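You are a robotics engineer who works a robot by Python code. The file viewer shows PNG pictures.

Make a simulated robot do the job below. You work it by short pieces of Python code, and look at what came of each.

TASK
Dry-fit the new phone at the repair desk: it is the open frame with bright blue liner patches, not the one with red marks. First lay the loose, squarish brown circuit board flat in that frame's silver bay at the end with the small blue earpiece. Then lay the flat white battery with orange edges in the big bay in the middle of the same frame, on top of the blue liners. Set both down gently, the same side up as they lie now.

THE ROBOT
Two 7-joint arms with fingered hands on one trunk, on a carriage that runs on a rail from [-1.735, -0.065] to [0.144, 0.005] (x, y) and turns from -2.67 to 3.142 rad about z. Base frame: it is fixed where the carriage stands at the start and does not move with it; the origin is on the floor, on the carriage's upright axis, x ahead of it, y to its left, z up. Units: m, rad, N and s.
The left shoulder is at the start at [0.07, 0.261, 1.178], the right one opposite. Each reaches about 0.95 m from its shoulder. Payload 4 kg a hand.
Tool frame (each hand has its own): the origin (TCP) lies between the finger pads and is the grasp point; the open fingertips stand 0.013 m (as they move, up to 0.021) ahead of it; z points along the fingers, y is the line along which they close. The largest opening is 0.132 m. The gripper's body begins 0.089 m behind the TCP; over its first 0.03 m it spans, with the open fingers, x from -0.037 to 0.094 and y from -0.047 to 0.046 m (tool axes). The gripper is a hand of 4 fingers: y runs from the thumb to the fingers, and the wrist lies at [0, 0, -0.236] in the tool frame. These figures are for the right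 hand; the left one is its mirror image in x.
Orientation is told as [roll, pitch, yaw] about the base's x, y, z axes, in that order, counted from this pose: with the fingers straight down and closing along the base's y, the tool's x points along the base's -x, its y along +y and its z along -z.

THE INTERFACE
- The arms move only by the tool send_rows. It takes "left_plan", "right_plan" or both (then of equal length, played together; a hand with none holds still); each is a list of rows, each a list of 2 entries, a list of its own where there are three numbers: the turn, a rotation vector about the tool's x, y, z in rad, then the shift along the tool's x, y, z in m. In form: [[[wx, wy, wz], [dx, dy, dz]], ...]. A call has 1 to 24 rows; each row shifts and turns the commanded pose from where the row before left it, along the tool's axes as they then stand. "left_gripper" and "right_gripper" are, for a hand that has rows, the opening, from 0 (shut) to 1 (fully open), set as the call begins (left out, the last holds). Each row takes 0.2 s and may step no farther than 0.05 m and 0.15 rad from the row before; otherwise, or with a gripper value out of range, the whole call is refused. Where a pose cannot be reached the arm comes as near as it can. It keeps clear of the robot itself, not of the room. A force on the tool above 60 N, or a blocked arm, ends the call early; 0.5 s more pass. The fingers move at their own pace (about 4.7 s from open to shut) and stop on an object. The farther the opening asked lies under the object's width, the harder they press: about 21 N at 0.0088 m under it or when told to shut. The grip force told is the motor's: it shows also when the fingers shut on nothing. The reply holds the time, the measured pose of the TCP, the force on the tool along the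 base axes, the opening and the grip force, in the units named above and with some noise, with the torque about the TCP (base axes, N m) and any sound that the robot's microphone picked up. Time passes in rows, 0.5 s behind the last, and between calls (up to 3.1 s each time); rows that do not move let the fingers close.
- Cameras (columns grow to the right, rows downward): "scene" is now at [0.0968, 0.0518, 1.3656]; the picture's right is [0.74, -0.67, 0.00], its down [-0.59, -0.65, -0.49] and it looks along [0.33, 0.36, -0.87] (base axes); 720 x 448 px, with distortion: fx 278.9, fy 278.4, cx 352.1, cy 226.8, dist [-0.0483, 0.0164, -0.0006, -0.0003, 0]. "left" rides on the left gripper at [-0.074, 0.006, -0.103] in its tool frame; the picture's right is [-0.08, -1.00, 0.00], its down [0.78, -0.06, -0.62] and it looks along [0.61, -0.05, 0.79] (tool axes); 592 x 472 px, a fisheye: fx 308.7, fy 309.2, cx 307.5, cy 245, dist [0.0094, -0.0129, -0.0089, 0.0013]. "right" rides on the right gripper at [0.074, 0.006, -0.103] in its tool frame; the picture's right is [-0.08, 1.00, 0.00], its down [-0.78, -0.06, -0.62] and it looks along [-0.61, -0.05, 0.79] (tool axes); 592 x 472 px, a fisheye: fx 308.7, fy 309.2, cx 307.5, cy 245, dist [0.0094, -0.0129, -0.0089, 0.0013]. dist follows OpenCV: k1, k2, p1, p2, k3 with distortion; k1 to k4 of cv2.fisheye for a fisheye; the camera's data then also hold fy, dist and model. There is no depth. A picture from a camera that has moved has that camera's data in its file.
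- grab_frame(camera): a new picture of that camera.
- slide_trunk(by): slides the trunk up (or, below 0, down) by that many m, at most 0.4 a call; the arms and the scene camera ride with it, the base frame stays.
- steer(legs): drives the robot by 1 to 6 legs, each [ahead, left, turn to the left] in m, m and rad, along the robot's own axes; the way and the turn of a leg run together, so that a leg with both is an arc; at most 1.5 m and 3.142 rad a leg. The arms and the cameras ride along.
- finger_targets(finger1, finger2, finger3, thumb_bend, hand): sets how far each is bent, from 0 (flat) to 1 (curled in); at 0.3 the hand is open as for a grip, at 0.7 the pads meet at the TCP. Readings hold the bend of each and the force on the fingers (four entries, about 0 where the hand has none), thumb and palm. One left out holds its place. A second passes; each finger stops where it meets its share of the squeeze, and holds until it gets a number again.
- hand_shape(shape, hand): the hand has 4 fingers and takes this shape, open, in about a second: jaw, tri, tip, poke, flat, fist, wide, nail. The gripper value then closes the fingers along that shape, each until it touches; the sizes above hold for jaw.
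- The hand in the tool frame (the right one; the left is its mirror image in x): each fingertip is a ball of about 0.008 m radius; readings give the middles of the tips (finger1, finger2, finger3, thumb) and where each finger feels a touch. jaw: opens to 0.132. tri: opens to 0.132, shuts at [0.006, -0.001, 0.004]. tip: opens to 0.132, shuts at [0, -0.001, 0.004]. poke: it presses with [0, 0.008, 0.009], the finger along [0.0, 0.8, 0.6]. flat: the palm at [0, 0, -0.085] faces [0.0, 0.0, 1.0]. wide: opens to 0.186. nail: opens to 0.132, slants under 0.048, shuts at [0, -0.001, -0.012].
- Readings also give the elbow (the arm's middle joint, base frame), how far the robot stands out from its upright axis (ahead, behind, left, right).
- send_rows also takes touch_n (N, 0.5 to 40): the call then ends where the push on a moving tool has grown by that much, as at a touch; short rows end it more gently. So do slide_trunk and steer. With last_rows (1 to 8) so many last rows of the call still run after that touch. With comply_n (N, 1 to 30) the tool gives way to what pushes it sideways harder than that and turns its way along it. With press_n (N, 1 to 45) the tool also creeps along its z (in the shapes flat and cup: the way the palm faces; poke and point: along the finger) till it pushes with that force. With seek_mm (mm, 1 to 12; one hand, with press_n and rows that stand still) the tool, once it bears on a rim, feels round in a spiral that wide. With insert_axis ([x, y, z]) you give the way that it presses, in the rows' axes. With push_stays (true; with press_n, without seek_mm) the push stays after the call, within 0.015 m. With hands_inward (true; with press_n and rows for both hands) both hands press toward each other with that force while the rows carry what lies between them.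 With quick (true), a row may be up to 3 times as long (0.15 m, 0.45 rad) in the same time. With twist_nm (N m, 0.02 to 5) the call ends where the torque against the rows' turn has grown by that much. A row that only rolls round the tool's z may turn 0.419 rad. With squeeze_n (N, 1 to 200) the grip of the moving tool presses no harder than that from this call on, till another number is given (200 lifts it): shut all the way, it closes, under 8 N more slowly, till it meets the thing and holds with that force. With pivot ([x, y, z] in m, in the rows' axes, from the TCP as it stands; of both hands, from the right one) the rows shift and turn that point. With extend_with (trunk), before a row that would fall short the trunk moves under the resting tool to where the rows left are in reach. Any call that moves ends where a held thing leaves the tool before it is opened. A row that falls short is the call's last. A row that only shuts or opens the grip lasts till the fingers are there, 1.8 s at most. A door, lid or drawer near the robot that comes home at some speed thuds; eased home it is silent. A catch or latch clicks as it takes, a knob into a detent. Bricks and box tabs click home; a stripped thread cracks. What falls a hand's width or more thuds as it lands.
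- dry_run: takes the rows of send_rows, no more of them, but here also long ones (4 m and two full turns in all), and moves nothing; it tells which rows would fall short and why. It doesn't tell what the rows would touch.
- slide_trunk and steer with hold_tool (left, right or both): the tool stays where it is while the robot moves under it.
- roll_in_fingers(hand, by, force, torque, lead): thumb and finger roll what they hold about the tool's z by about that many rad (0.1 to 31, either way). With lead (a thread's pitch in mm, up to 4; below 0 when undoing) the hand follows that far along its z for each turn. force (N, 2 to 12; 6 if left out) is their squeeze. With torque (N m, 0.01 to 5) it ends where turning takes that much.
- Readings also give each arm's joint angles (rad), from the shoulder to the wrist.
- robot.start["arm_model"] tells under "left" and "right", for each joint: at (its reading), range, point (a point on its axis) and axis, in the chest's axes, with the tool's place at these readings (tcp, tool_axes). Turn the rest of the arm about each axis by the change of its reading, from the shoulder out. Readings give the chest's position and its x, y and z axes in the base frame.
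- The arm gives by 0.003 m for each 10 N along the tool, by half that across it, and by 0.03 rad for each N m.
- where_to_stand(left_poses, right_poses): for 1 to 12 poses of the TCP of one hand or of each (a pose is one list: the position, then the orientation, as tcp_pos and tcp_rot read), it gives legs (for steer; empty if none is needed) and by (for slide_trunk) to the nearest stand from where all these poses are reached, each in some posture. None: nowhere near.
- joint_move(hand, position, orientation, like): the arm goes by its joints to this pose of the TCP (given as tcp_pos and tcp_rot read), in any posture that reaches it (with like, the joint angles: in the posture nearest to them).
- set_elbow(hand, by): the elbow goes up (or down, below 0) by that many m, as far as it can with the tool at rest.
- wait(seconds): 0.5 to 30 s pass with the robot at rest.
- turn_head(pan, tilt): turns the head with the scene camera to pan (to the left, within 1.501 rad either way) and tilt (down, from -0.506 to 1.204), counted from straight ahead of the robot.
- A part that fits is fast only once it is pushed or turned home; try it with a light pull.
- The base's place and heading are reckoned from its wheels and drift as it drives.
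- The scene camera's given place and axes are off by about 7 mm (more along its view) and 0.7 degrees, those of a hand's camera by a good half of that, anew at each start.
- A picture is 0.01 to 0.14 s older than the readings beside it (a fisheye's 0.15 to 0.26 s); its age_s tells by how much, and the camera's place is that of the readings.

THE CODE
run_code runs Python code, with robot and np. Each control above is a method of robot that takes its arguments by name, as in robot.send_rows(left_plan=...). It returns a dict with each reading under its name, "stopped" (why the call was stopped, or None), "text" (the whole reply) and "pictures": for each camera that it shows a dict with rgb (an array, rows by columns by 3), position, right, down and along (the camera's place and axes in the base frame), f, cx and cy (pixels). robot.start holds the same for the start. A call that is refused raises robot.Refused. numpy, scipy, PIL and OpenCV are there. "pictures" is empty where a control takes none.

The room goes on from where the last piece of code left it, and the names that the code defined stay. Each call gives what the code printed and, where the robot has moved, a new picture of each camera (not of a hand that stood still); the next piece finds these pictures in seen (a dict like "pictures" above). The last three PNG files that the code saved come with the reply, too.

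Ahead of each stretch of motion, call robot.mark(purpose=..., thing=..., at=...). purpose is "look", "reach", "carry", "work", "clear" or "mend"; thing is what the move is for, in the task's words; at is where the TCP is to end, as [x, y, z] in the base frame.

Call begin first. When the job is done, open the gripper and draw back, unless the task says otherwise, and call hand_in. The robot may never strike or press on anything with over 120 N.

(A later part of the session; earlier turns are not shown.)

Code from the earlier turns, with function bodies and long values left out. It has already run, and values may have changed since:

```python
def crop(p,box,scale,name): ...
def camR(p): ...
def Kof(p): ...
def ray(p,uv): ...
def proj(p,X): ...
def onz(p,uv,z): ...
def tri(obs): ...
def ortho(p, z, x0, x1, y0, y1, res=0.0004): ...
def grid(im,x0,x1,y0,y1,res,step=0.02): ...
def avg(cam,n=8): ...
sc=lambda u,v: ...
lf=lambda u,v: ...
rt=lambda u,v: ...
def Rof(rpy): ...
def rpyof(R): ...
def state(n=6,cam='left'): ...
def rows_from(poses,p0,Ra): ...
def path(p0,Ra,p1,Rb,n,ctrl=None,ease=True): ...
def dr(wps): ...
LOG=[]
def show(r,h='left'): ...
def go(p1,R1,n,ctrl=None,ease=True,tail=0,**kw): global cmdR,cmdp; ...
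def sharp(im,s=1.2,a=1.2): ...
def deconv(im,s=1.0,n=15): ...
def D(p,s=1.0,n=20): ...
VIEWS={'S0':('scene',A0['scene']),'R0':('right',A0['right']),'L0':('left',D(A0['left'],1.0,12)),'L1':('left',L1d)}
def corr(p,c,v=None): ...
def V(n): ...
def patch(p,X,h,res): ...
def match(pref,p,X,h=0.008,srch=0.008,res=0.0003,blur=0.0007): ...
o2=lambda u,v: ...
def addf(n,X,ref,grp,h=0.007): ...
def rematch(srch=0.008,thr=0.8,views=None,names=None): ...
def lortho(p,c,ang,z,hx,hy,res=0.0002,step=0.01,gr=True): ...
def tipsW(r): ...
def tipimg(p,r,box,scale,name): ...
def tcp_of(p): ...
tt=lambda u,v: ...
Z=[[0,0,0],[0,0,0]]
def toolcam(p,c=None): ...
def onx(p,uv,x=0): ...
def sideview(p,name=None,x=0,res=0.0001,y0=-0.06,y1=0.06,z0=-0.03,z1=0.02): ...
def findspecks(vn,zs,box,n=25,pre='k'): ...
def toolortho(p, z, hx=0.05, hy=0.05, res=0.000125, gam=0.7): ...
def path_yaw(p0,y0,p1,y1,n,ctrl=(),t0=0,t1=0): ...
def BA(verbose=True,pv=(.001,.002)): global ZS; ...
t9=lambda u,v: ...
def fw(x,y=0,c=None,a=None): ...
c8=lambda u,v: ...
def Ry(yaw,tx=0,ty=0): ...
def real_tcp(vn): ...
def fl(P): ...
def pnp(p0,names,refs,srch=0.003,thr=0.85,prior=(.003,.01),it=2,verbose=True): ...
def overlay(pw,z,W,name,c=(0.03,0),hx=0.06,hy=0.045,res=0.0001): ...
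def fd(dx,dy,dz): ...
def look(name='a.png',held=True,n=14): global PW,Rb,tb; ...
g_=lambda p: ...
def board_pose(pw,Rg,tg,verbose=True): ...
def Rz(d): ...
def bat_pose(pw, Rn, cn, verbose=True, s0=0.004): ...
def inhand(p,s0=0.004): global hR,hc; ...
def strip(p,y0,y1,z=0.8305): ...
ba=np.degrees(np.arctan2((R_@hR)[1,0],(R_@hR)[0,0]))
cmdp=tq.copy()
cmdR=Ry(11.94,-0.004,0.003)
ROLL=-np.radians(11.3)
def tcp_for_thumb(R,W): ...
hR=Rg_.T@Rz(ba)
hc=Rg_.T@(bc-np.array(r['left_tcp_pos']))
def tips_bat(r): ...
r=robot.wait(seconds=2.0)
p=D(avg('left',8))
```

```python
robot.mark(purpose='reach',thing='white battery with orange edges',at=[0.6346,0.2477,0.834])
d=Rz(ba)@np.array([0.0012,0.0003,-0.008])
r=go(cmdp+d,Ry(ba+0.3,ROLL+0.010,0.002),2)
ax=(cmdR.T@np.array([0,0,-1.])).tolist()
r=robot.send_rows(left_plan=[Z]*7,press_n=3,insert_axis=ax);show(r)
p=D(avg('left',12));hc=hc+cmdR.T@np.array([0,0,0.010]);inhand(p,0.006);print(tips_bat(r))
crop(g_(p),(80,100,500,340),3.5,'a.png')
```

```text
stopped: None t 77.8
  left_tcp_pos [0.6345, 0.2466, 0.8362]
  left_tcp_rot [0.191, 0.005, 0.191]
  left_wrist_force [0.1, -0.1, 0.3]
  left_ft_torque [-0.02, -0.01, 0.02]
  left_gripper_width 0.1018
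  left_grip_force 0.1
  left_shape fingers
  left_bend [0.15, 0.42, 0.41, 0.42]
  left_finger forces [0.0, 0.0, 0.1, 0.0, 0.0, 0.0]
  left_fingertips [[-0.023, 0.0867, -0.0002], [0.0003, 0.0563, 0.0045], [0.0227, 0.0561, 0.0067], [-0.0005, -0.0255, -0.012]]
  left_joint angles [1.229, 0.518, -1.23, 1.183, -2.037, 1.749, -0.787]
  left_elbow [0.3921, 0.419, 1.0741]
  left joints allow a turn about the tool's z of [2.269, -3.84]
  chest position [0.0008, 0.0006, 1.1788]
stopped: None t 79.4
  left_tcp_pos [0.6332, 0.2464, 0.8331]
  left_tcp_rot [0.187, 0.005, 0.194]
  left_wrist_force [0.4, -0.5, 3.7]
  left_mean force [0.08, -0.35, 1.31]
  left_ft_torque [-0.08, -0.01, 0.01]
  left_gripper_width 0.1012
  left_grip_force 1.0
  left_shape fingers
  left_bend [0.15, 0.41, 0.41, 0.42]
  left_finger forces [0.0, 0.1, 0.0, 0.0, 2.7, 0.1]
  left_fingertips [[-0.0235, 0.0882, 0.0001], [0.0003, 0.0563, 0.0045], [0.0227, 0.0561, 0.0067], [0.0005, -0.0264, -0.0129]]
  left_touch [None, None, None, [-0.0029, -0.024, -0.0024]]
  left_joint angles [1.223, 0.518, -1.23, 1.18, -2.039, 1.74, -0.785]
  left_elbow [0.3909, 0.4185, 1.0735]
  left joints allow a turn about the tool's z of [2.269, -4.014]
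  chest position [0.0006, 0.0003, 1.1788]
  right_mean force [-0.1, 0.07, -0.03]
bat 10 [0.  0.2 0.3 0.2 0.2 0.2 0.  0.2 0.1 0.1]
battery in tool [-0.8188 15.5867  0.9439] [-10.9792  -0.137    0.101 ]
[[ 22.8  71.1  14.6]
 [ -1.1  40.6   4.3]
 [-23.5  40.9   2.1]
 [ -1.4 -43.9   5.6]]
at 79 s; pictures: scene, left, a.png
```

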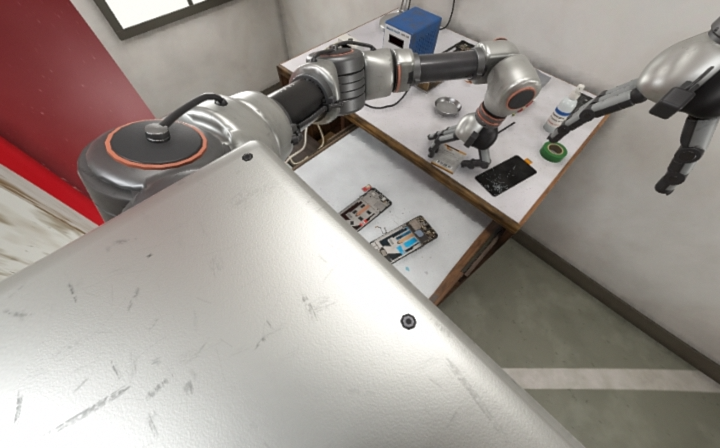

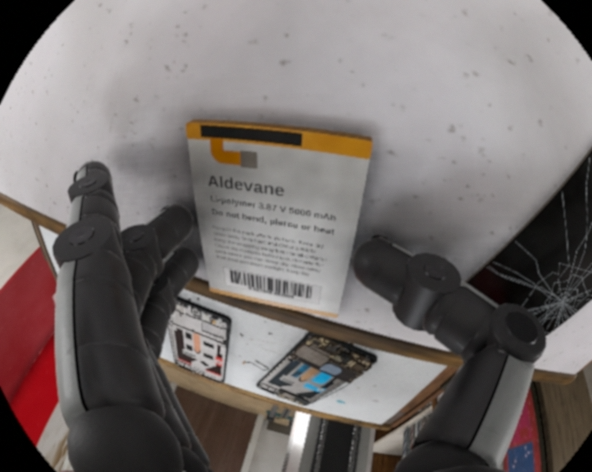

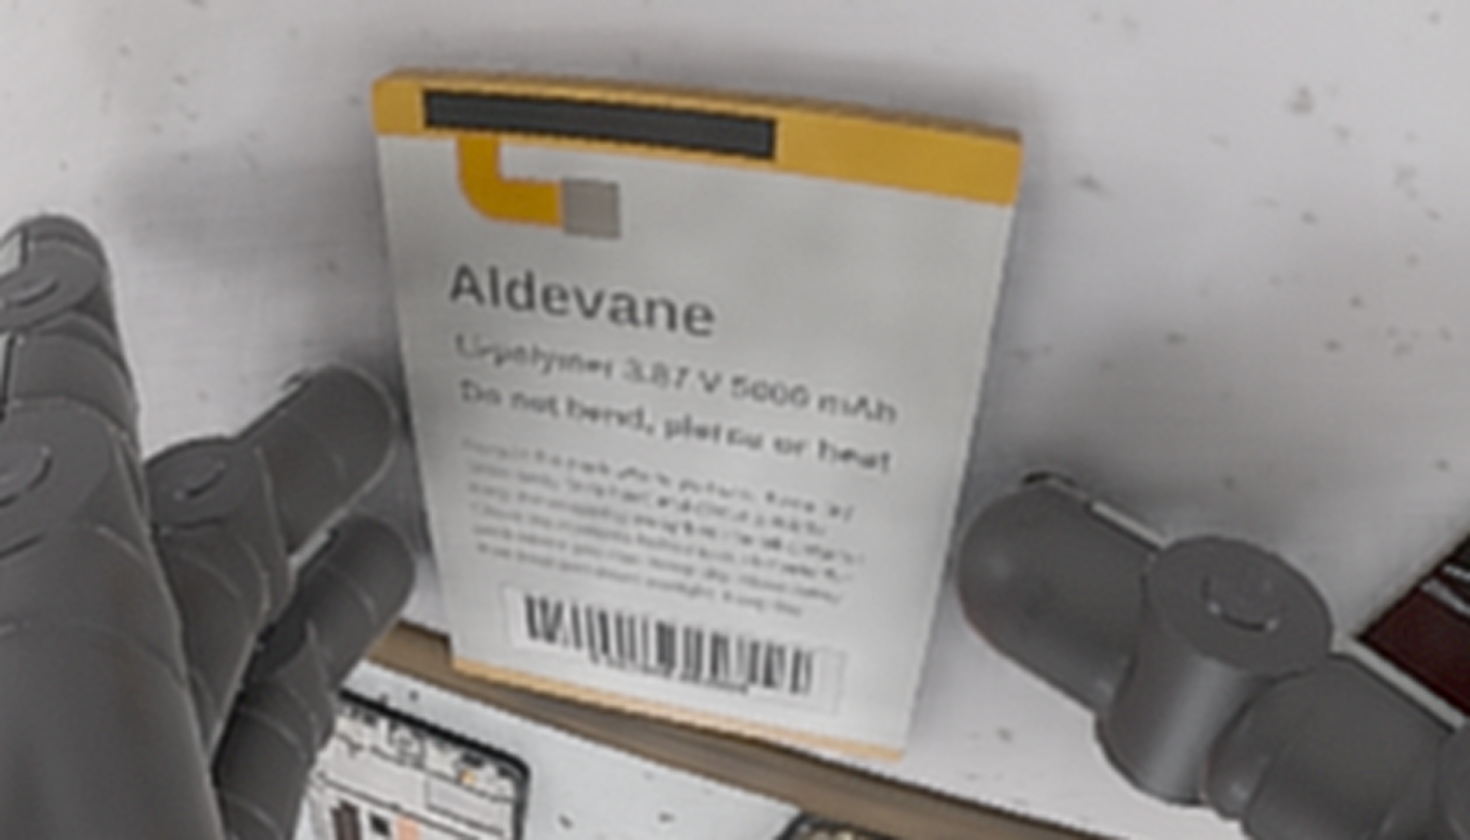

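```python
def touch_bat(r):
    return [None if t is None else ((np.array(t)-hc)@hR*1e3).round(1) for t in r.get('left_touch',[])]
r=robot.finger_targets(finger2=0.53,finger3=0.455,hand='left');show(r)
p=D(avg('left',12));inhand(p,0.007);print(tips_bat(r),touch_bat(r))
crop(g_(p),(80,100,500,340),3.5,'a.png')
```

```text
stopped: None t 80.4
  left_tcp_pos [0.6352, 0.2467, 0.8342]
  left_tcp_rot [0.194, 0.005, 0.194]
  left_wrist_force [0.8, 1.5, 5.8]
  left_mean force [0.44, 0.37, 3.98]
  left_ft_torque [0.09, 0.11, 0.01]
  left_gripper_width 0.1019
  left_grip_force 3.7
  left_shape fingers
  left_bend [0.15, 0.46, 0.45, 0.42]
  left_finger forces [0.0, 2.1, 2.1, 0.0, 2.6, 0.1]
  left_fingertips [[-0.0235, 0.0882, 0.0001], [0.0001, 0.0479, 0.0041], [0.0235, 0.049, 0.0042], [-0.0005, -0.0262, -0.0116]]
  left_touch [None, [-0.001, 0.046, 0.0112], [0.0211, 0.0526, 0.0139], [-0.0015, -0.0245, -0.002]]
  left_joint angles [1.225, 0.517, -1.232, 1.178, -2.04, 1.745, -0.785]
  left_elbow [0.3916, 0.4173, 1.0717]
  chest position [0.0002, 0.0001, 1.1787]
  right_mean force [-0.08, 0.08, -0.17]
bat 10 [0.  0.1 0.2 0.2 0.3 0.2 0.1 0.1 0.1 0.2]
battery in tool [-0.9369 11.6799  0.7711] [-11.1647  -0.2327   0.1921]
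[[ 22.8  74.9  15.4]
 [ -0.9  36.2   3.8]
 [-24.3  37.3   4. ]
 [ -0.5 -39.6   4.8]] [None, array([ 0.1, 35.7, -3.6]), array([-22. ,  42.7,  -4.9]), array([  0.5, -36. ,  -4.3])]
at 80 s; pictures: scene, a.png
```

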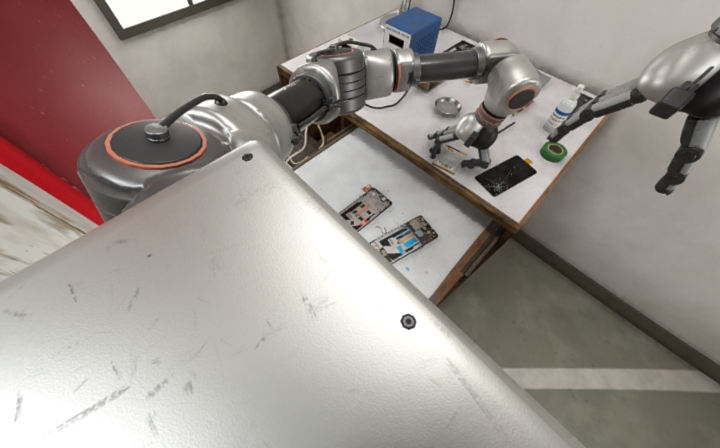

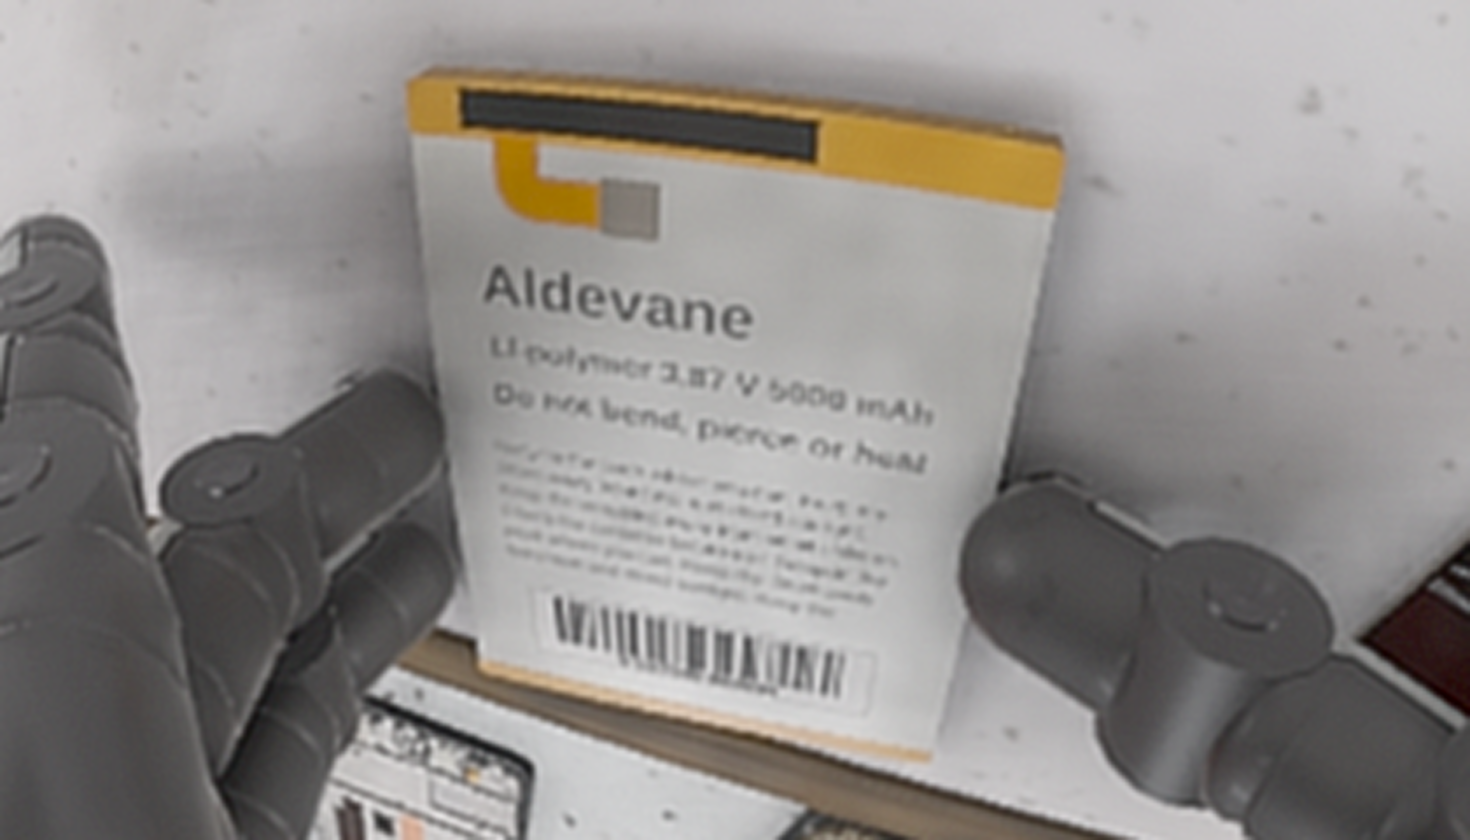

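```python
r=robot.finger_targets(finger2=0.55,finger3=0.47,hand='left');show(r)
p=D(avg('left',12));inhand(p,0.004);print(tips_bat(r),touch_bat(r))
crop(g_(p),(80,100,500,340),3.5,'a.png')
```

```text
stopped: None t 81.3
  left_tcp_pos [0.6352, 0.247, 0.8343]
  left_tcp_rot [0.196, 0.005, 0.194]
  left_wrist_force [-0.2, 2.1, 5.8]
  left_mean force [-0.04, 1.54, 5.84]
  left_ft_torque [0.11, 0.09, 0.02]
  left_gripper_width 0.102
  left_grip_force 4.3
  left_shape fingers
  left_bend [0.15, 0.47, 0.46, 0.42]
  left_finger forces [0.0, 2.4, 2.6, 0.0, 2.9, 0.0]
  left_fingertips [[-0.0235, 0.0882, 0.0001], [-0.0007, 0.0466, 0.0042], [0.0235, 0.0471, 0.0049], [-0.0005, -0.0262, -0.0116]]
  left_touch [None, [-0.0005, 0.0451, 0.0097], [0.021, 0.0482, 0.0129], [-0.0014, -0.024, -0.0029]]
  left_joint angles [1.227, 0.517, -1.232, 1.178, -2.04, 1.745, -0.785]
  left_elbow [0.3956, 0.4189, 1.0738]
  chest position [0.0002, 0.0002, 1.1787]
  right_mean force [0.24, 0.0, -0.11]
bat 10 [0.  0.1 0.1 0.1 0.3 0.1 0.1 0.1 0.1 0.2]
battery in tool [-0.9411 10.4927  0.7532] [-11.3342  -0.255    0.2875]
[[ 23.   76.   15.8]
 [ -0.1  36.1   3.7]
 [-24.3  36.8   3.3]
 [ -0.6 -38.4   4.9]] [None, array([-0.3, 35.7, -2. ]), array([-21.8,  39.4,  -4.4]), array([  0.3, -34.5,  -3.2])]
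at 81 s; pictures: scene, a.png
```

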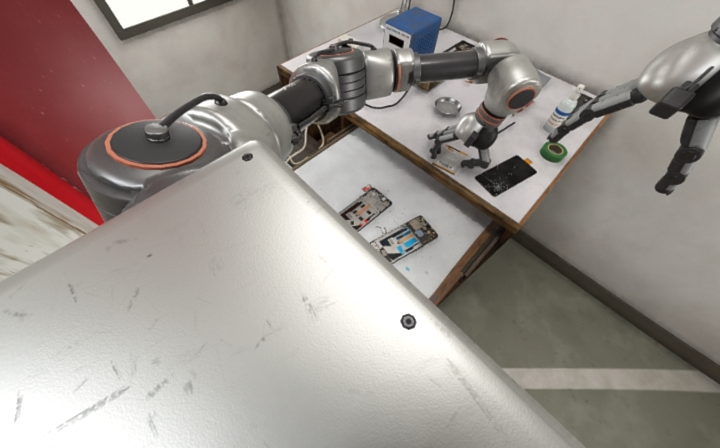

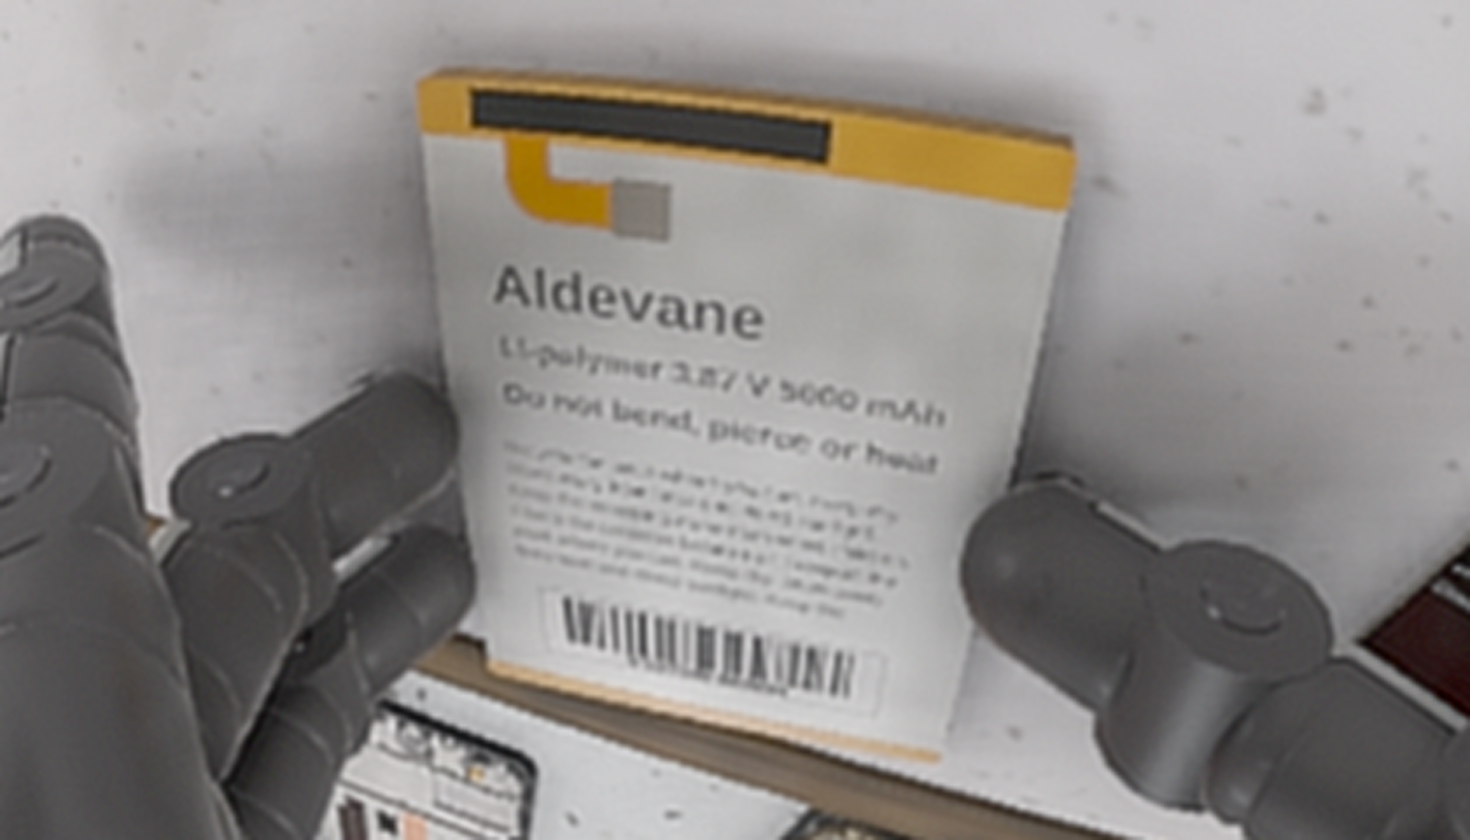

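```python
r=robot.send_rows(left_plan=[Z],squeeze_n=20);print(r['stopped'],r['left_shape'],r['left_finger forces'])
r=robot.finger_targets(finger2=0.55,finger3=0.485,hand='left');show(r)
p=D(avg('left',12));inhand(p,0.004);print(tips_bat(r),touch_bat(r))
crop(g_(p),(80,100,500,340),3.5,'a.png')
```

```text
None fingers [0.0, 1.5, 5.8, 0.0, 1.5, 0.0]
stopped: None t 82.9
  left_tcp_pos [0.6334, 0.2468, 0.8338]
  left_tcp_rot [0.198, 0.005, 0.195]
  left_wrist_force [-0.9, 2.8, 6.9]
  left_mean force [-0.18, 2.49, 7.0]
  left_ft_torque [0.22, 0.08, -0.04]
  left_gripper_width 0.1032
  left_grip_force 5.4
  left_shape fingers
  left_bend [0.15, 0.48, 0.48, 0.43]
  left_finger forces [0.0, 4.7, 3.4, 0.0, 3.5, 0.1]
  left_fingertips [[-0.0234, 0.0887, -0.001], [-0.0001, 0.044, 0.0041], [0.0233, 0.0437, 0.0055], [0.0003, -0.0271, -0.0117]]
  left_touch [None, [-0.0004, 0.0422, 0.0116], [0.0222, 0.0405, 0.0093], [-0.0011, -0.0238, -0.0039]]
  left_joint angles [1.229, 0.517, -1.234, 1.18, -2.042, 1.747, -0.785]
  left_elbow [0.3918, 0.4189, 1.0755]
  chest position [-0.0001, 0.0002, 1.1787]
  right_mean force [0.14, -0.09, 0.03]
bat 10 [0.1 0.1 0.2 0.2 0.3 0.1 0.1 0.2 0.2 0.1]
battery in tool [-0.8872  8.5694  1.2718] [-11.3193  -0.0577   0.5114]
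[[ 23.2  77.9  17.9]
 [ -0.5  35.3   4.2]
 [-23.9  35.5   2.8]
 [ -1.5 -37.5   5.7]] [None, array([-0.2, 35. , -3.5]), array([-22.8,  33.1,  -1.5]), array([ -0.1, -32.8,  -1.3])]
at 83 s; pictures: scene, a.png
```

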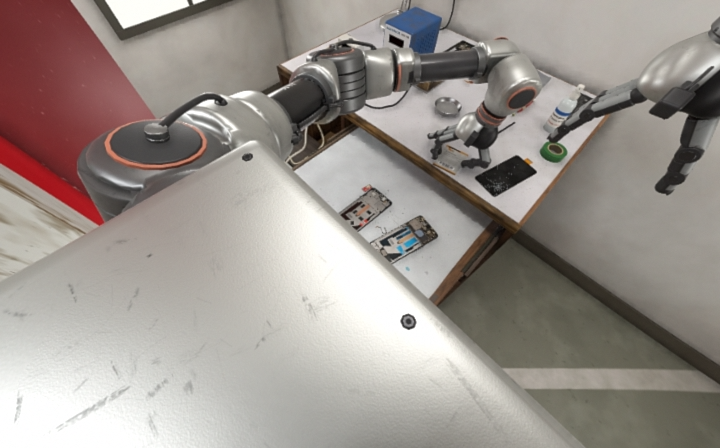

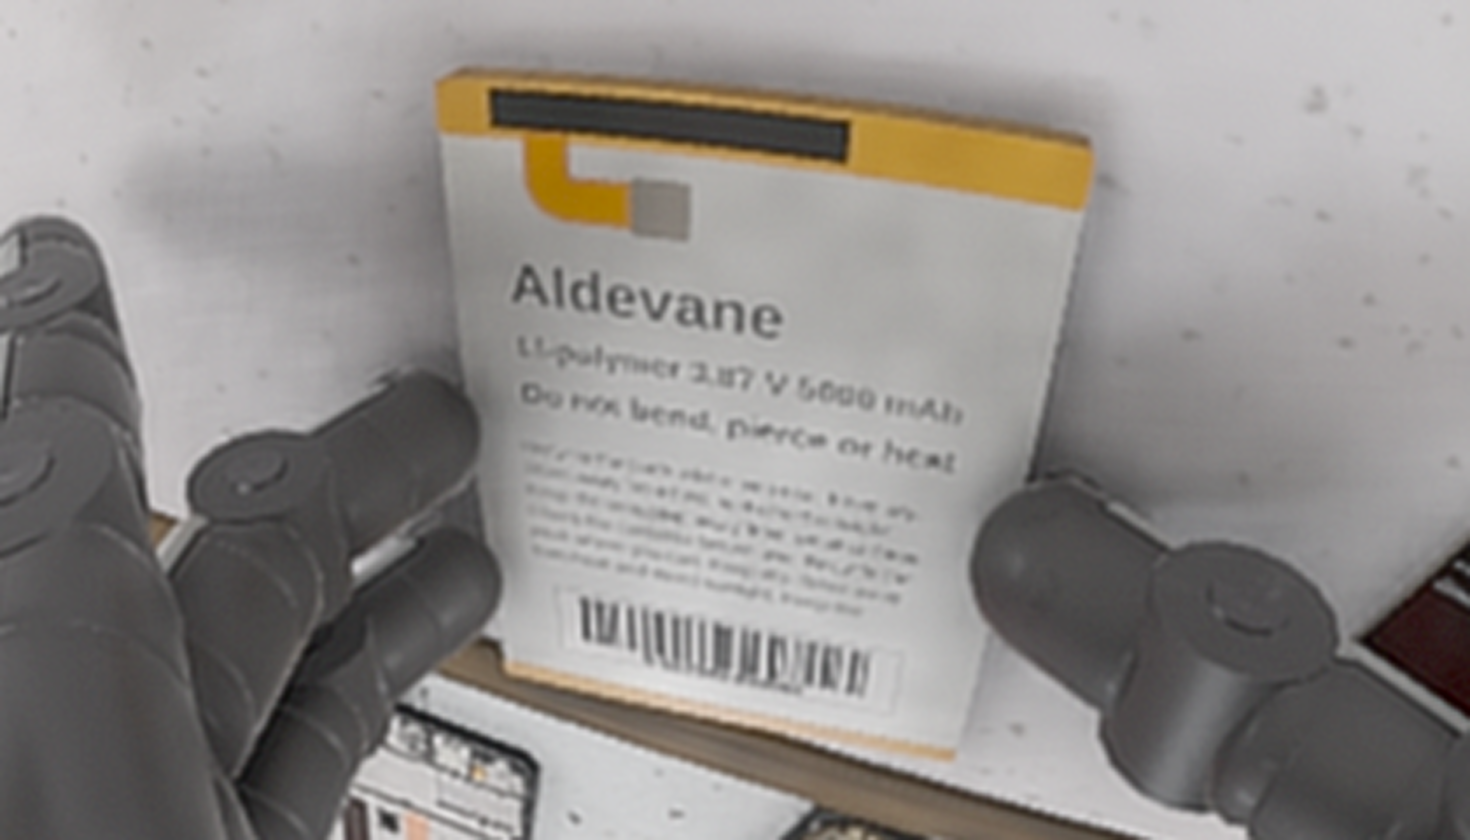

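```python
r=robot.finger_targets(finger2=0.55,finger3=0.495,hand='left');show(r)
p=D(avg('left',12));inhand(p,0.004);print(tips_bat(r),touch_bat(r))
```

```text
stopped: None t 83.8
  left_tcp_pos [0.634, 0.2477, 0.8348]
  left_tcp_rot [0.198, 0.006, 0.192]
  left_wrist_force [0.1, 3.7, 10.0]
  left_mean force [0.02, 2.54, 8.55]
  left_ft_torque [0.22, 0.18, -0.06]
  left_gripper_width 0.1036
  left_grip_force 6.5
  left_shape fingers
  left_bend [0.15, 0.49, 0.48, 0.43]
  left_finger forces [0.0, 3.9, 5.3, 0.1, 3.9, 0.0]
  left_fingertips [[-0.0234, 0.0887, -0.001], [0.0005, 0.0423, 0.0053], [0.0224, 0.0433, 0.0064], [0.0003, -0.0271, -0.0117]]
  left_touch [None, [0.0003, 0.0373, 0.0079], [0.0219, 0.0425, 0.0139], [-0.0002, -0.0251, -0.0046]]
  left_joint angles [1.23, 0.515, -1.234, 1.176, -2.042, 1.751, -0.787]
  left_elbow [0.394, 0.4181, 1.0764]
  chest position [-0.0012, 0.0002, 1.1789]
  right_mean force [-0.17, 0.24, -0.2]
bat 10 [0.  0.2 0.2 0.2 0.2 0.2 0.1 0.3 0.1 0.3]
battery in tool [-0.9462  7.4607  1.9792] [-11.5342  -0.1491   0.6808]
[[ 23.4  78.7  19. ]
 [ -1.   34.8   3.7]
 [-22.9  36.3   2.9]
 [ -1.6 -36.6   6.5]] [None, array([-0.9, 30.4,  0.2]), array([-22.5,  37. ,  -4.6]), array([ -1.1, -33.2,  -0.1])]
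at 84 s; pictures: scene
```

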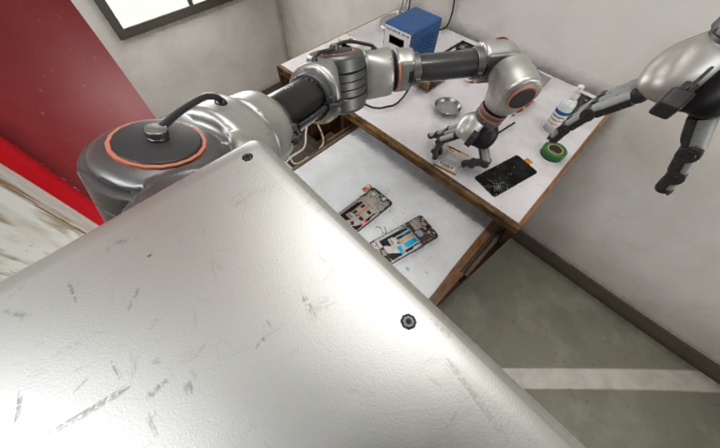

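```python
r=robot.finger_targets(finger2=0.56,hand='left');show(r)
p=D(avg('left',12));inhand(p,0.004);print(tips_bat(r),touch_bat(r))
crop(g_(p),(140,170,470,310),4.5,'a.png')
```

```text
stopped: None t 84.7
  left_tcp_pos [0.6341, 0.2473, 0.8347]
  left_tcp_rot [0.199, 0.003, 0.193]
  left_wrist_force [0.6, 2.3, 10.0]
  left_mean force [-0.62, 2.82, 8.85]
  left_ft_torque [0.25, 0.02, 0.0]
  left_gripper_width 0.1035
  left_grip_force 6.2
  left_shape fingers
  left_bend [0.15, 0.49, 0.49, 0.43]
  left_finger forces [0.0, 7.6, 1.6, 0.0, 3.2, 0.0]
  left_fingertips [[-0.0234, 0.0887, -0.001], [0.0004, 0.0427, 0.0054], [0.0228, 0.043, 0.0052], [0.0003, -0.0271, -0.0117]]
  left_touch [None, [-0.0007, 0.0411, 0.0112], [0.0232, 0.0373, 0.0087], [-0.0004, -0.0247, -0.0031]]
  left_joint angles [1.229, 0.517, -1.234, 1.18, -2.042, 1.749, -0.785]
  left_elbow [0.394, 0.4181, 1.0764]
  chest position [-0.0011, 0.0002, 1.1789]
  right_mean force [-0.01, -0.19, -0.21]
bat 10 [0.  0.2 0.2 0.2 0.2 0.2 0.1 0.3 0.2 0.2]
battery in tool [-0.9542  7.3916  1.9476] [-11.5101  -0.036    0.6615]
[[ 23.4  78.8  19. ]
 [ -0.9  35.3   3.7]
 [-23.3  35.8   4. ]
 [ -1.6 -36.5   6.5]] [None, array([ 0.1, 34.9, -2.3]), array([-23.8,  30.9,  -0.6]), array([ -0.9, -32.4,  -1.5])]
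at 85 s; pictures: scene, a.png
```

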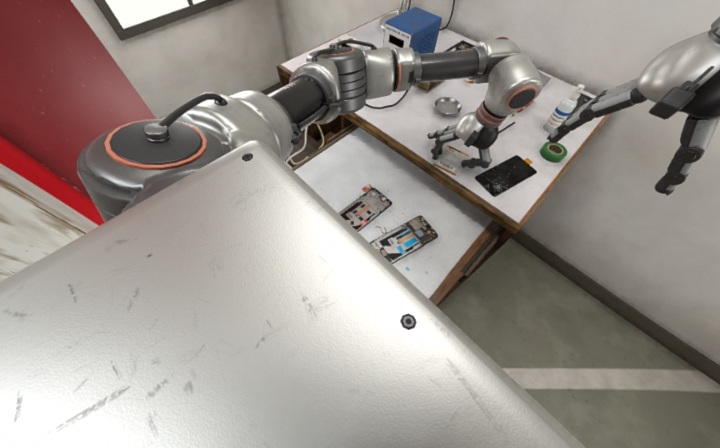

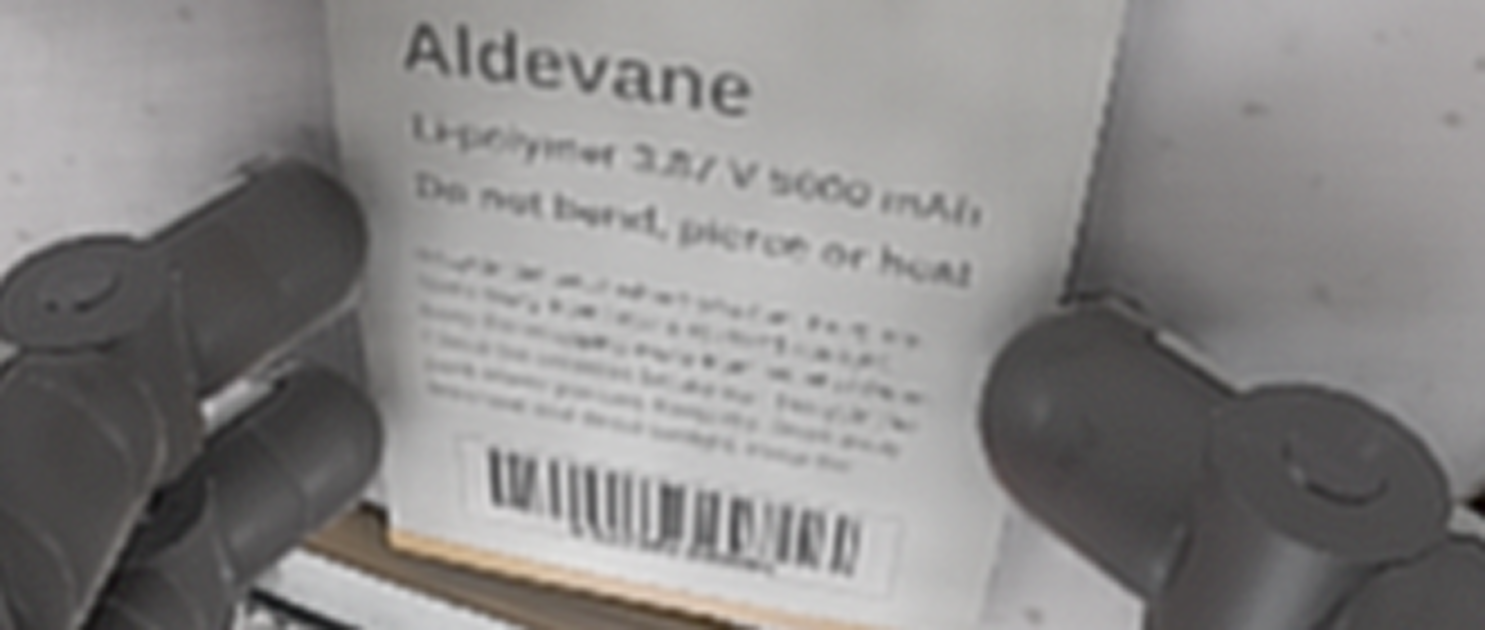

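```python
robot.mark(purpose='carry',thing='white battery with orange edges',at=[0.383,0.190,0.768])
r=robot.send_rows(left_plan=[[[-0.005,0,0],[0,0,0]]]*9,pivot=[0,-0.0247,-0.003]);show(r)
p=D(avg('left',12));inhand(p,0.004);print(tips_bat(r),touch_bat(r))
crop(g_(p),(140,110,470,330),4.5,'a.png')
```

```text
stopped: None t 86.7
  left_tcp_pos [0.6336, 0.2459, 0.8366]
  left_tcp_rot [0.233, 0.001, 0.194]
  left_wrist_force [-0.2, 0.6, 7.9]
  left_ft_torque [0.04, -0.03, 0.05]
  left_gripper_width 0.1026
  left_grip_force 4.7
  left_shape fingers
  left_bend [0.15, 0.5, 0.48, 0.43]
  left_finger forces [0.0, 4.4, 0.0, 0.1, 5.1, 0.1]
  left_fingertips [[-0.0234, 0.0887, -0.001], [0.0003, 0.0412, 0.005], [0.0237, 0.043, 0.0059], [0.0, -0.0268, -0.0125]]
  left_touch [None, [0.0003, 0.037, 0.0103], None, [0.0008, -0.0247, -0.0037]]
  left_joint angles [1.241, 0.501, -1.25, 1.171, -2.058, 1.768, -0.775]
  left_elbow [0.3985, 0.4123, 1.0788]
  left joints allow a turn about the tool's z of [2.269, -3.84]
  chest position [-0.0009, 0.0, 1.1788]
bat 10 [0.1 0.1 0.2 0.1 0.2 0.2 0.1 0.1 0.  0.4]
battery in tool [-1.2064  6.7471  2.5381] [-12.8119  -0.0277   0.7327]
[[ 23.2  78.8  21.5]
 [ -1.1  34.2   5.2]
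 [-24.4  36.4   4.8]
 [ -1.6 -36.    7.2]] [None, array([-1.1, 31.2, -0.9]), None, array([ -2.4, -32. ,  -0.9])]
at 87 s; pictures: scene, a.png
```

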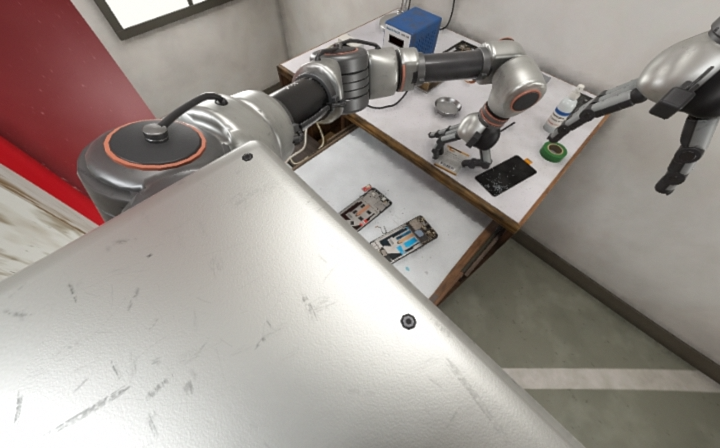

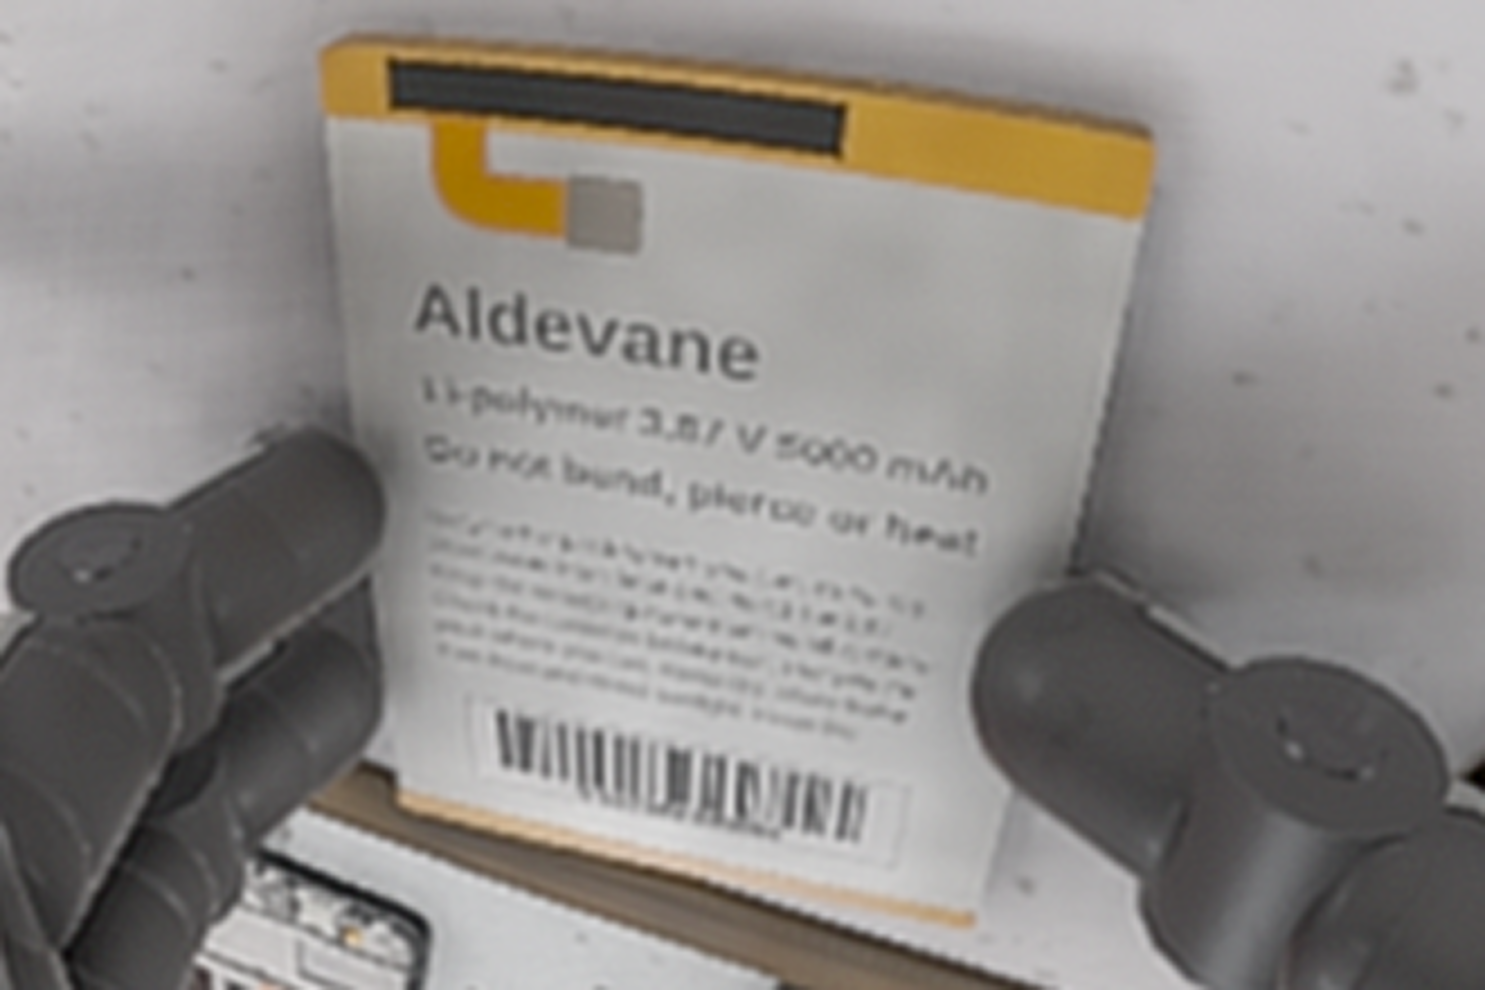

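```python
r0=LOG[-1]
tq=np.array(r0['left_tcp_pos']);Rq=Rof(r0['left_tcp_rot'])
bc=tq+Rq@hc;ba=np.degrees(np.arctan2((Rq@hR)[1,0],(Rq@hR)[0,0]));print(bc,ba)
cmdp=tq-[0,0,0.002];cmdR=Rq
tg=np.r_[bc[:2],0.852]
robot.mark(purpose='mend',thing='white battery with orange edges',at=[float(bc[0]),float(bc[1]),0.834])
r=go(tg,Ry(ba,0,0.002),7,ctrl=[cmdp+[0,0,0.022]],tail=4,left_gripper=0.057/0.132,squeeze_n=12)
p=D(avg('left',12));VIEWS['T20']=('left',p)
Rq=Rof(r['left_tcp_rot']);hR=Rq.T@Rz(ba);hc=Rq.T@(bc-np.array(r['left_tcp_pos']));inhand(p,0.006);print(tips_bat(r))
crop(g_(p),(140,100,470,330),4.5,'a.png');sideview(p,'b.png')
```

```text
[0.6334 0.2531 0.8357] 11.821856647564815
stopped: None t 89.0
  left_tcp_pos [0.6348, 0.2529, 0.8492]
  left_tcp_rot [0.007, 0.005, 0.203]
  left_wrist_force [0.2, 1.0, -0.2]
  left_mean force [0.22, 0.12, 0.01]
  left_ft_torque [0.01, 0.03, 0.06]
  left_gripper_width 0.0569
  left_grip_force 0.0
  left_shape nail
  left_bend [0.02, 0.55, 0.01, 0.42]
  left_finger forces [0.0, 0.1, 0.0, 0.1, 0.0, 0.0]
  left_fingertips [[-0.0232, 0.1003, -0.0113], [-0.0001, 0.0359, -0.0056], [0.023, 0.1033, -0.0117], [0.0, -0.0373, -0.0059]]
  left_joint angles [1.185, 0.62, -1.14, 1.246, -1.93, 1.658, -0.826]
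  left_elbow [0.3709, 0.4546, 1.0723]
  left joints allow a turn about the tool's z of [2.094, -4.014]
  chest position [0.0006, -0.0004, 1.1786]
  right_mean force [-0.16, 0.04, 0.0]
bat 10 [0.1 0.1 0.2 0.2 0.1 0.1 0.1 0.2 0.2 0.1]
battery in tool [ 0.8488 -0.2882 14.9575] [-0.2618 -0.3694  0.1432]
[[ 24.5 100.4  26.6]
 [  1.2  36.1  20.7]
 [-21.7 103.5  27.3]
 [  0.9 -37.1  20.7]]
at 89 s; pictures: scene, left, a.png, b.png
```

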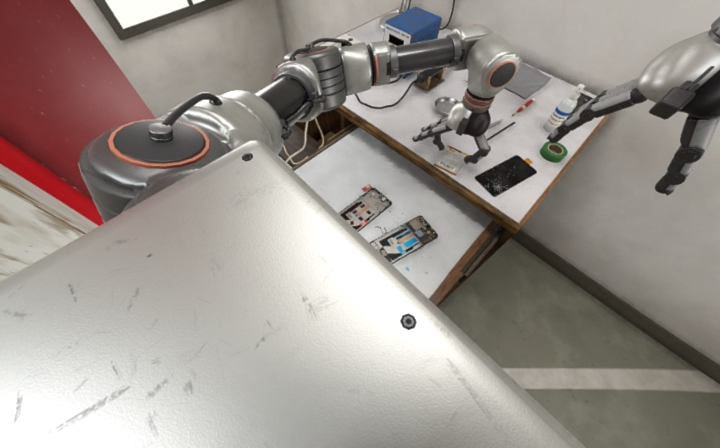

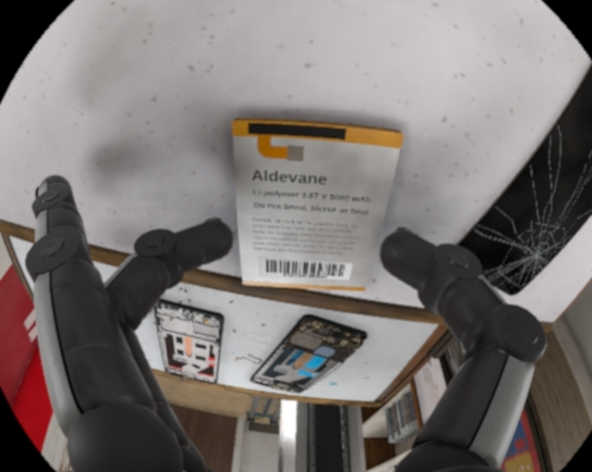

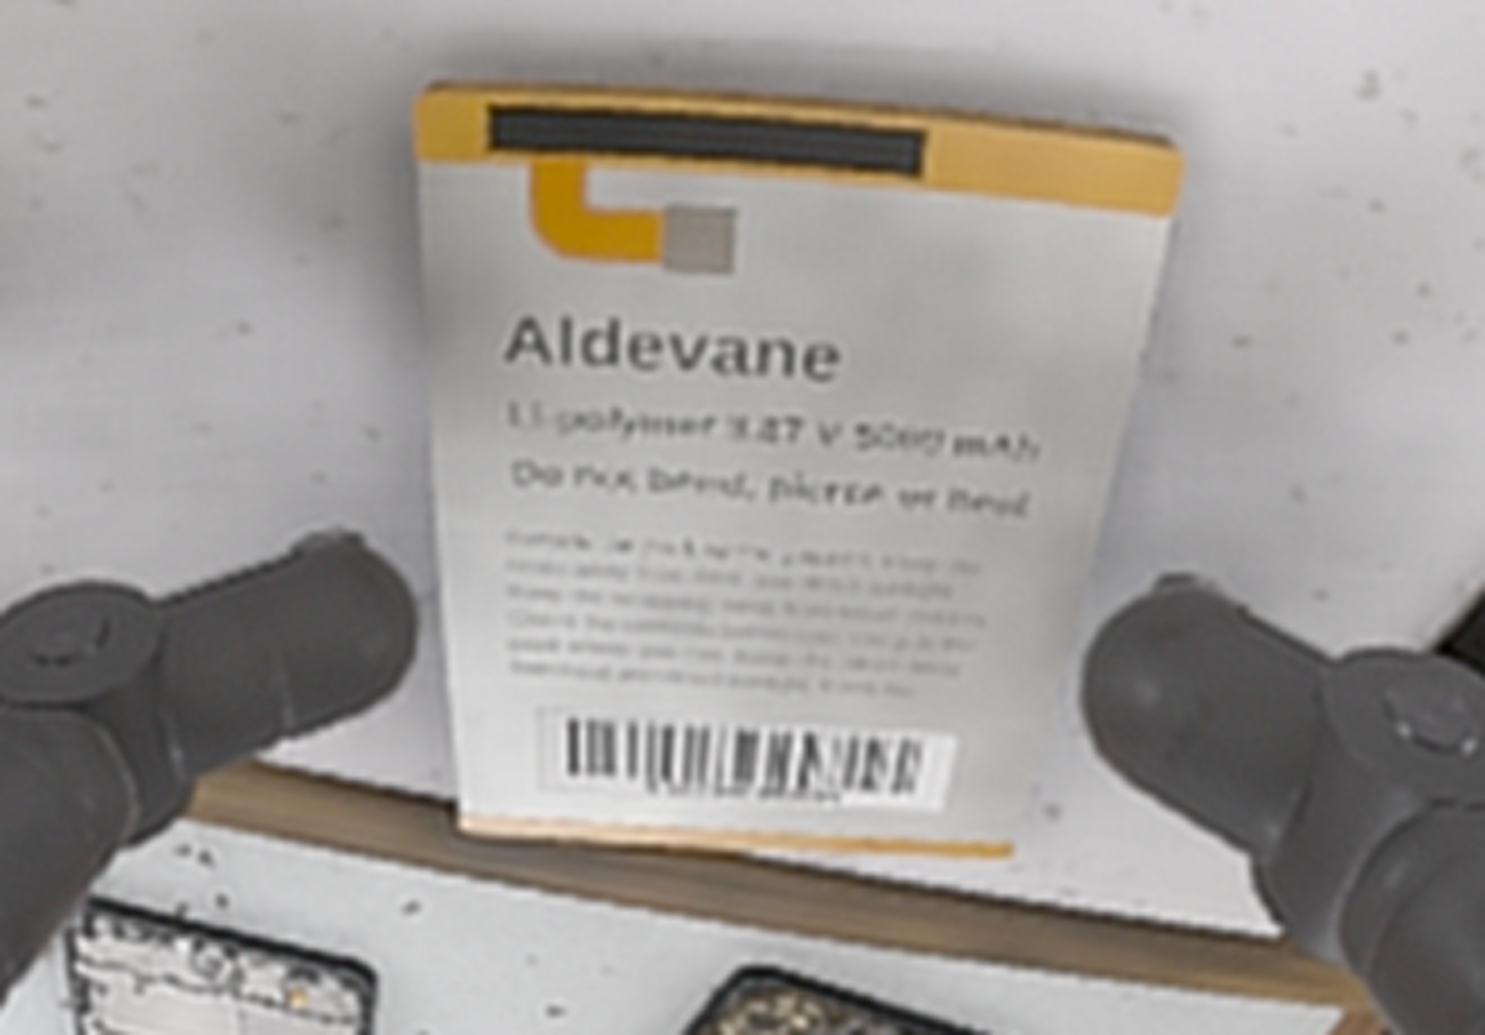

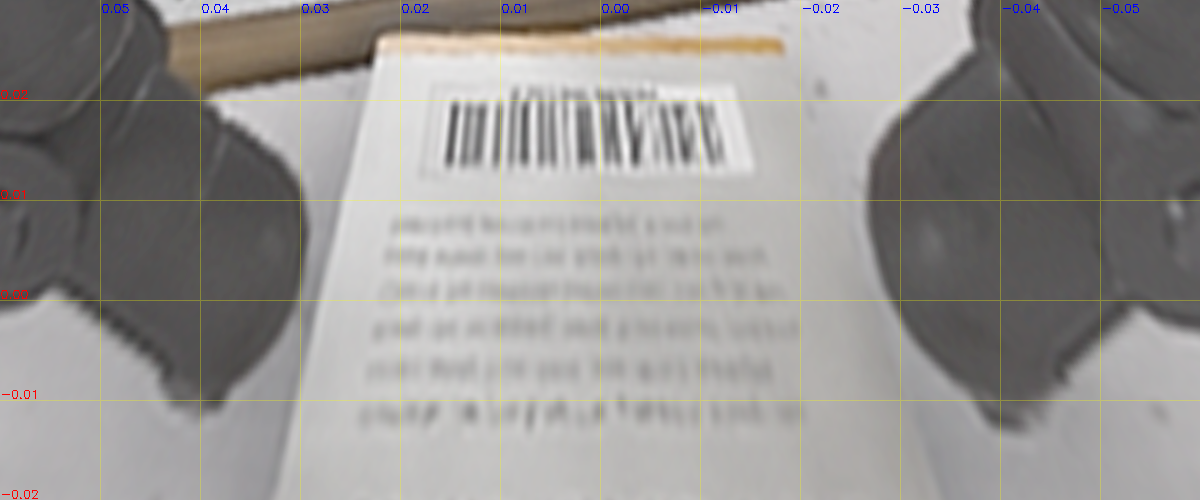

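```python
robot.mark(purpose='reach',thing='white battery with orange edges',at=[0.6334,0.2525,0.833])
r=go(cmdp+Rz(ba)@np.array([-0.0006,-0.0006,-0.0105]),cmdR,3,left_gripper=0.054/0.132)
p=D(avg('left',12));VIEWS['T21']=('left',p)
hc=hc+[0,0,-0.0105];inhand(p,0.005);print(tips_bat(r))
crop(g_(p),(140,100,470,330),4.5,'a.png');sideview(p,'b.png',x=-0.003)
```

```text
stopped: None t 90.1
  left_tcp_pos [0.632, 0.2533, 0.8409]
  left_tcp_rot [0.007, 0.005, 0.202]
  left_wrist_force [-0.1, 0.4, 0.0]
  left_ft_torque [-0.02, -0.02, -0.02]
  left_gripper_width 0.0529
  left_grip_force 0.1
  left_shape nail
  left_bend [0.06, 0.57, 0.08, 0.42]
  left_finger forces [0.0, 0.0, 0.0, 0.0, 0.1, 0.1]
  left_fingertips [[-0.0231, 0.0969, -0.0069], [0.0006, 0.0334, -0.0068], [0.0232, 0.0952, -0.0057], [0.0002, -0.0356, -0.0095]]
  left_joint angles [1.173, 0.62, -1.145, 1.248, -1.936, 1.644, -0.822]
  left_elbow [0.3692, 0.4539, 1.0635]
  left joints allow a turn about the tool's z of [2.094, -4.014]
  chest position [0.0005, -0.0002, 1.1786]
bat 10 [0.2 0.1 0.1 0.  0.2 0.1 0.4 0.1 0.2 0.2]
battery in tool [-1.1975  0.6798  5.5644] [-0.1894 -0.2023  0.1797]
[[ 22.2  96.1  12.7]
 [ -1.7  32.7  12.5]
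 [-24.1  94.6  11.7]
 [ -1.5 -36.3  14.9]]
at 90 s; pictures: scene, left, a.png, b.png
```

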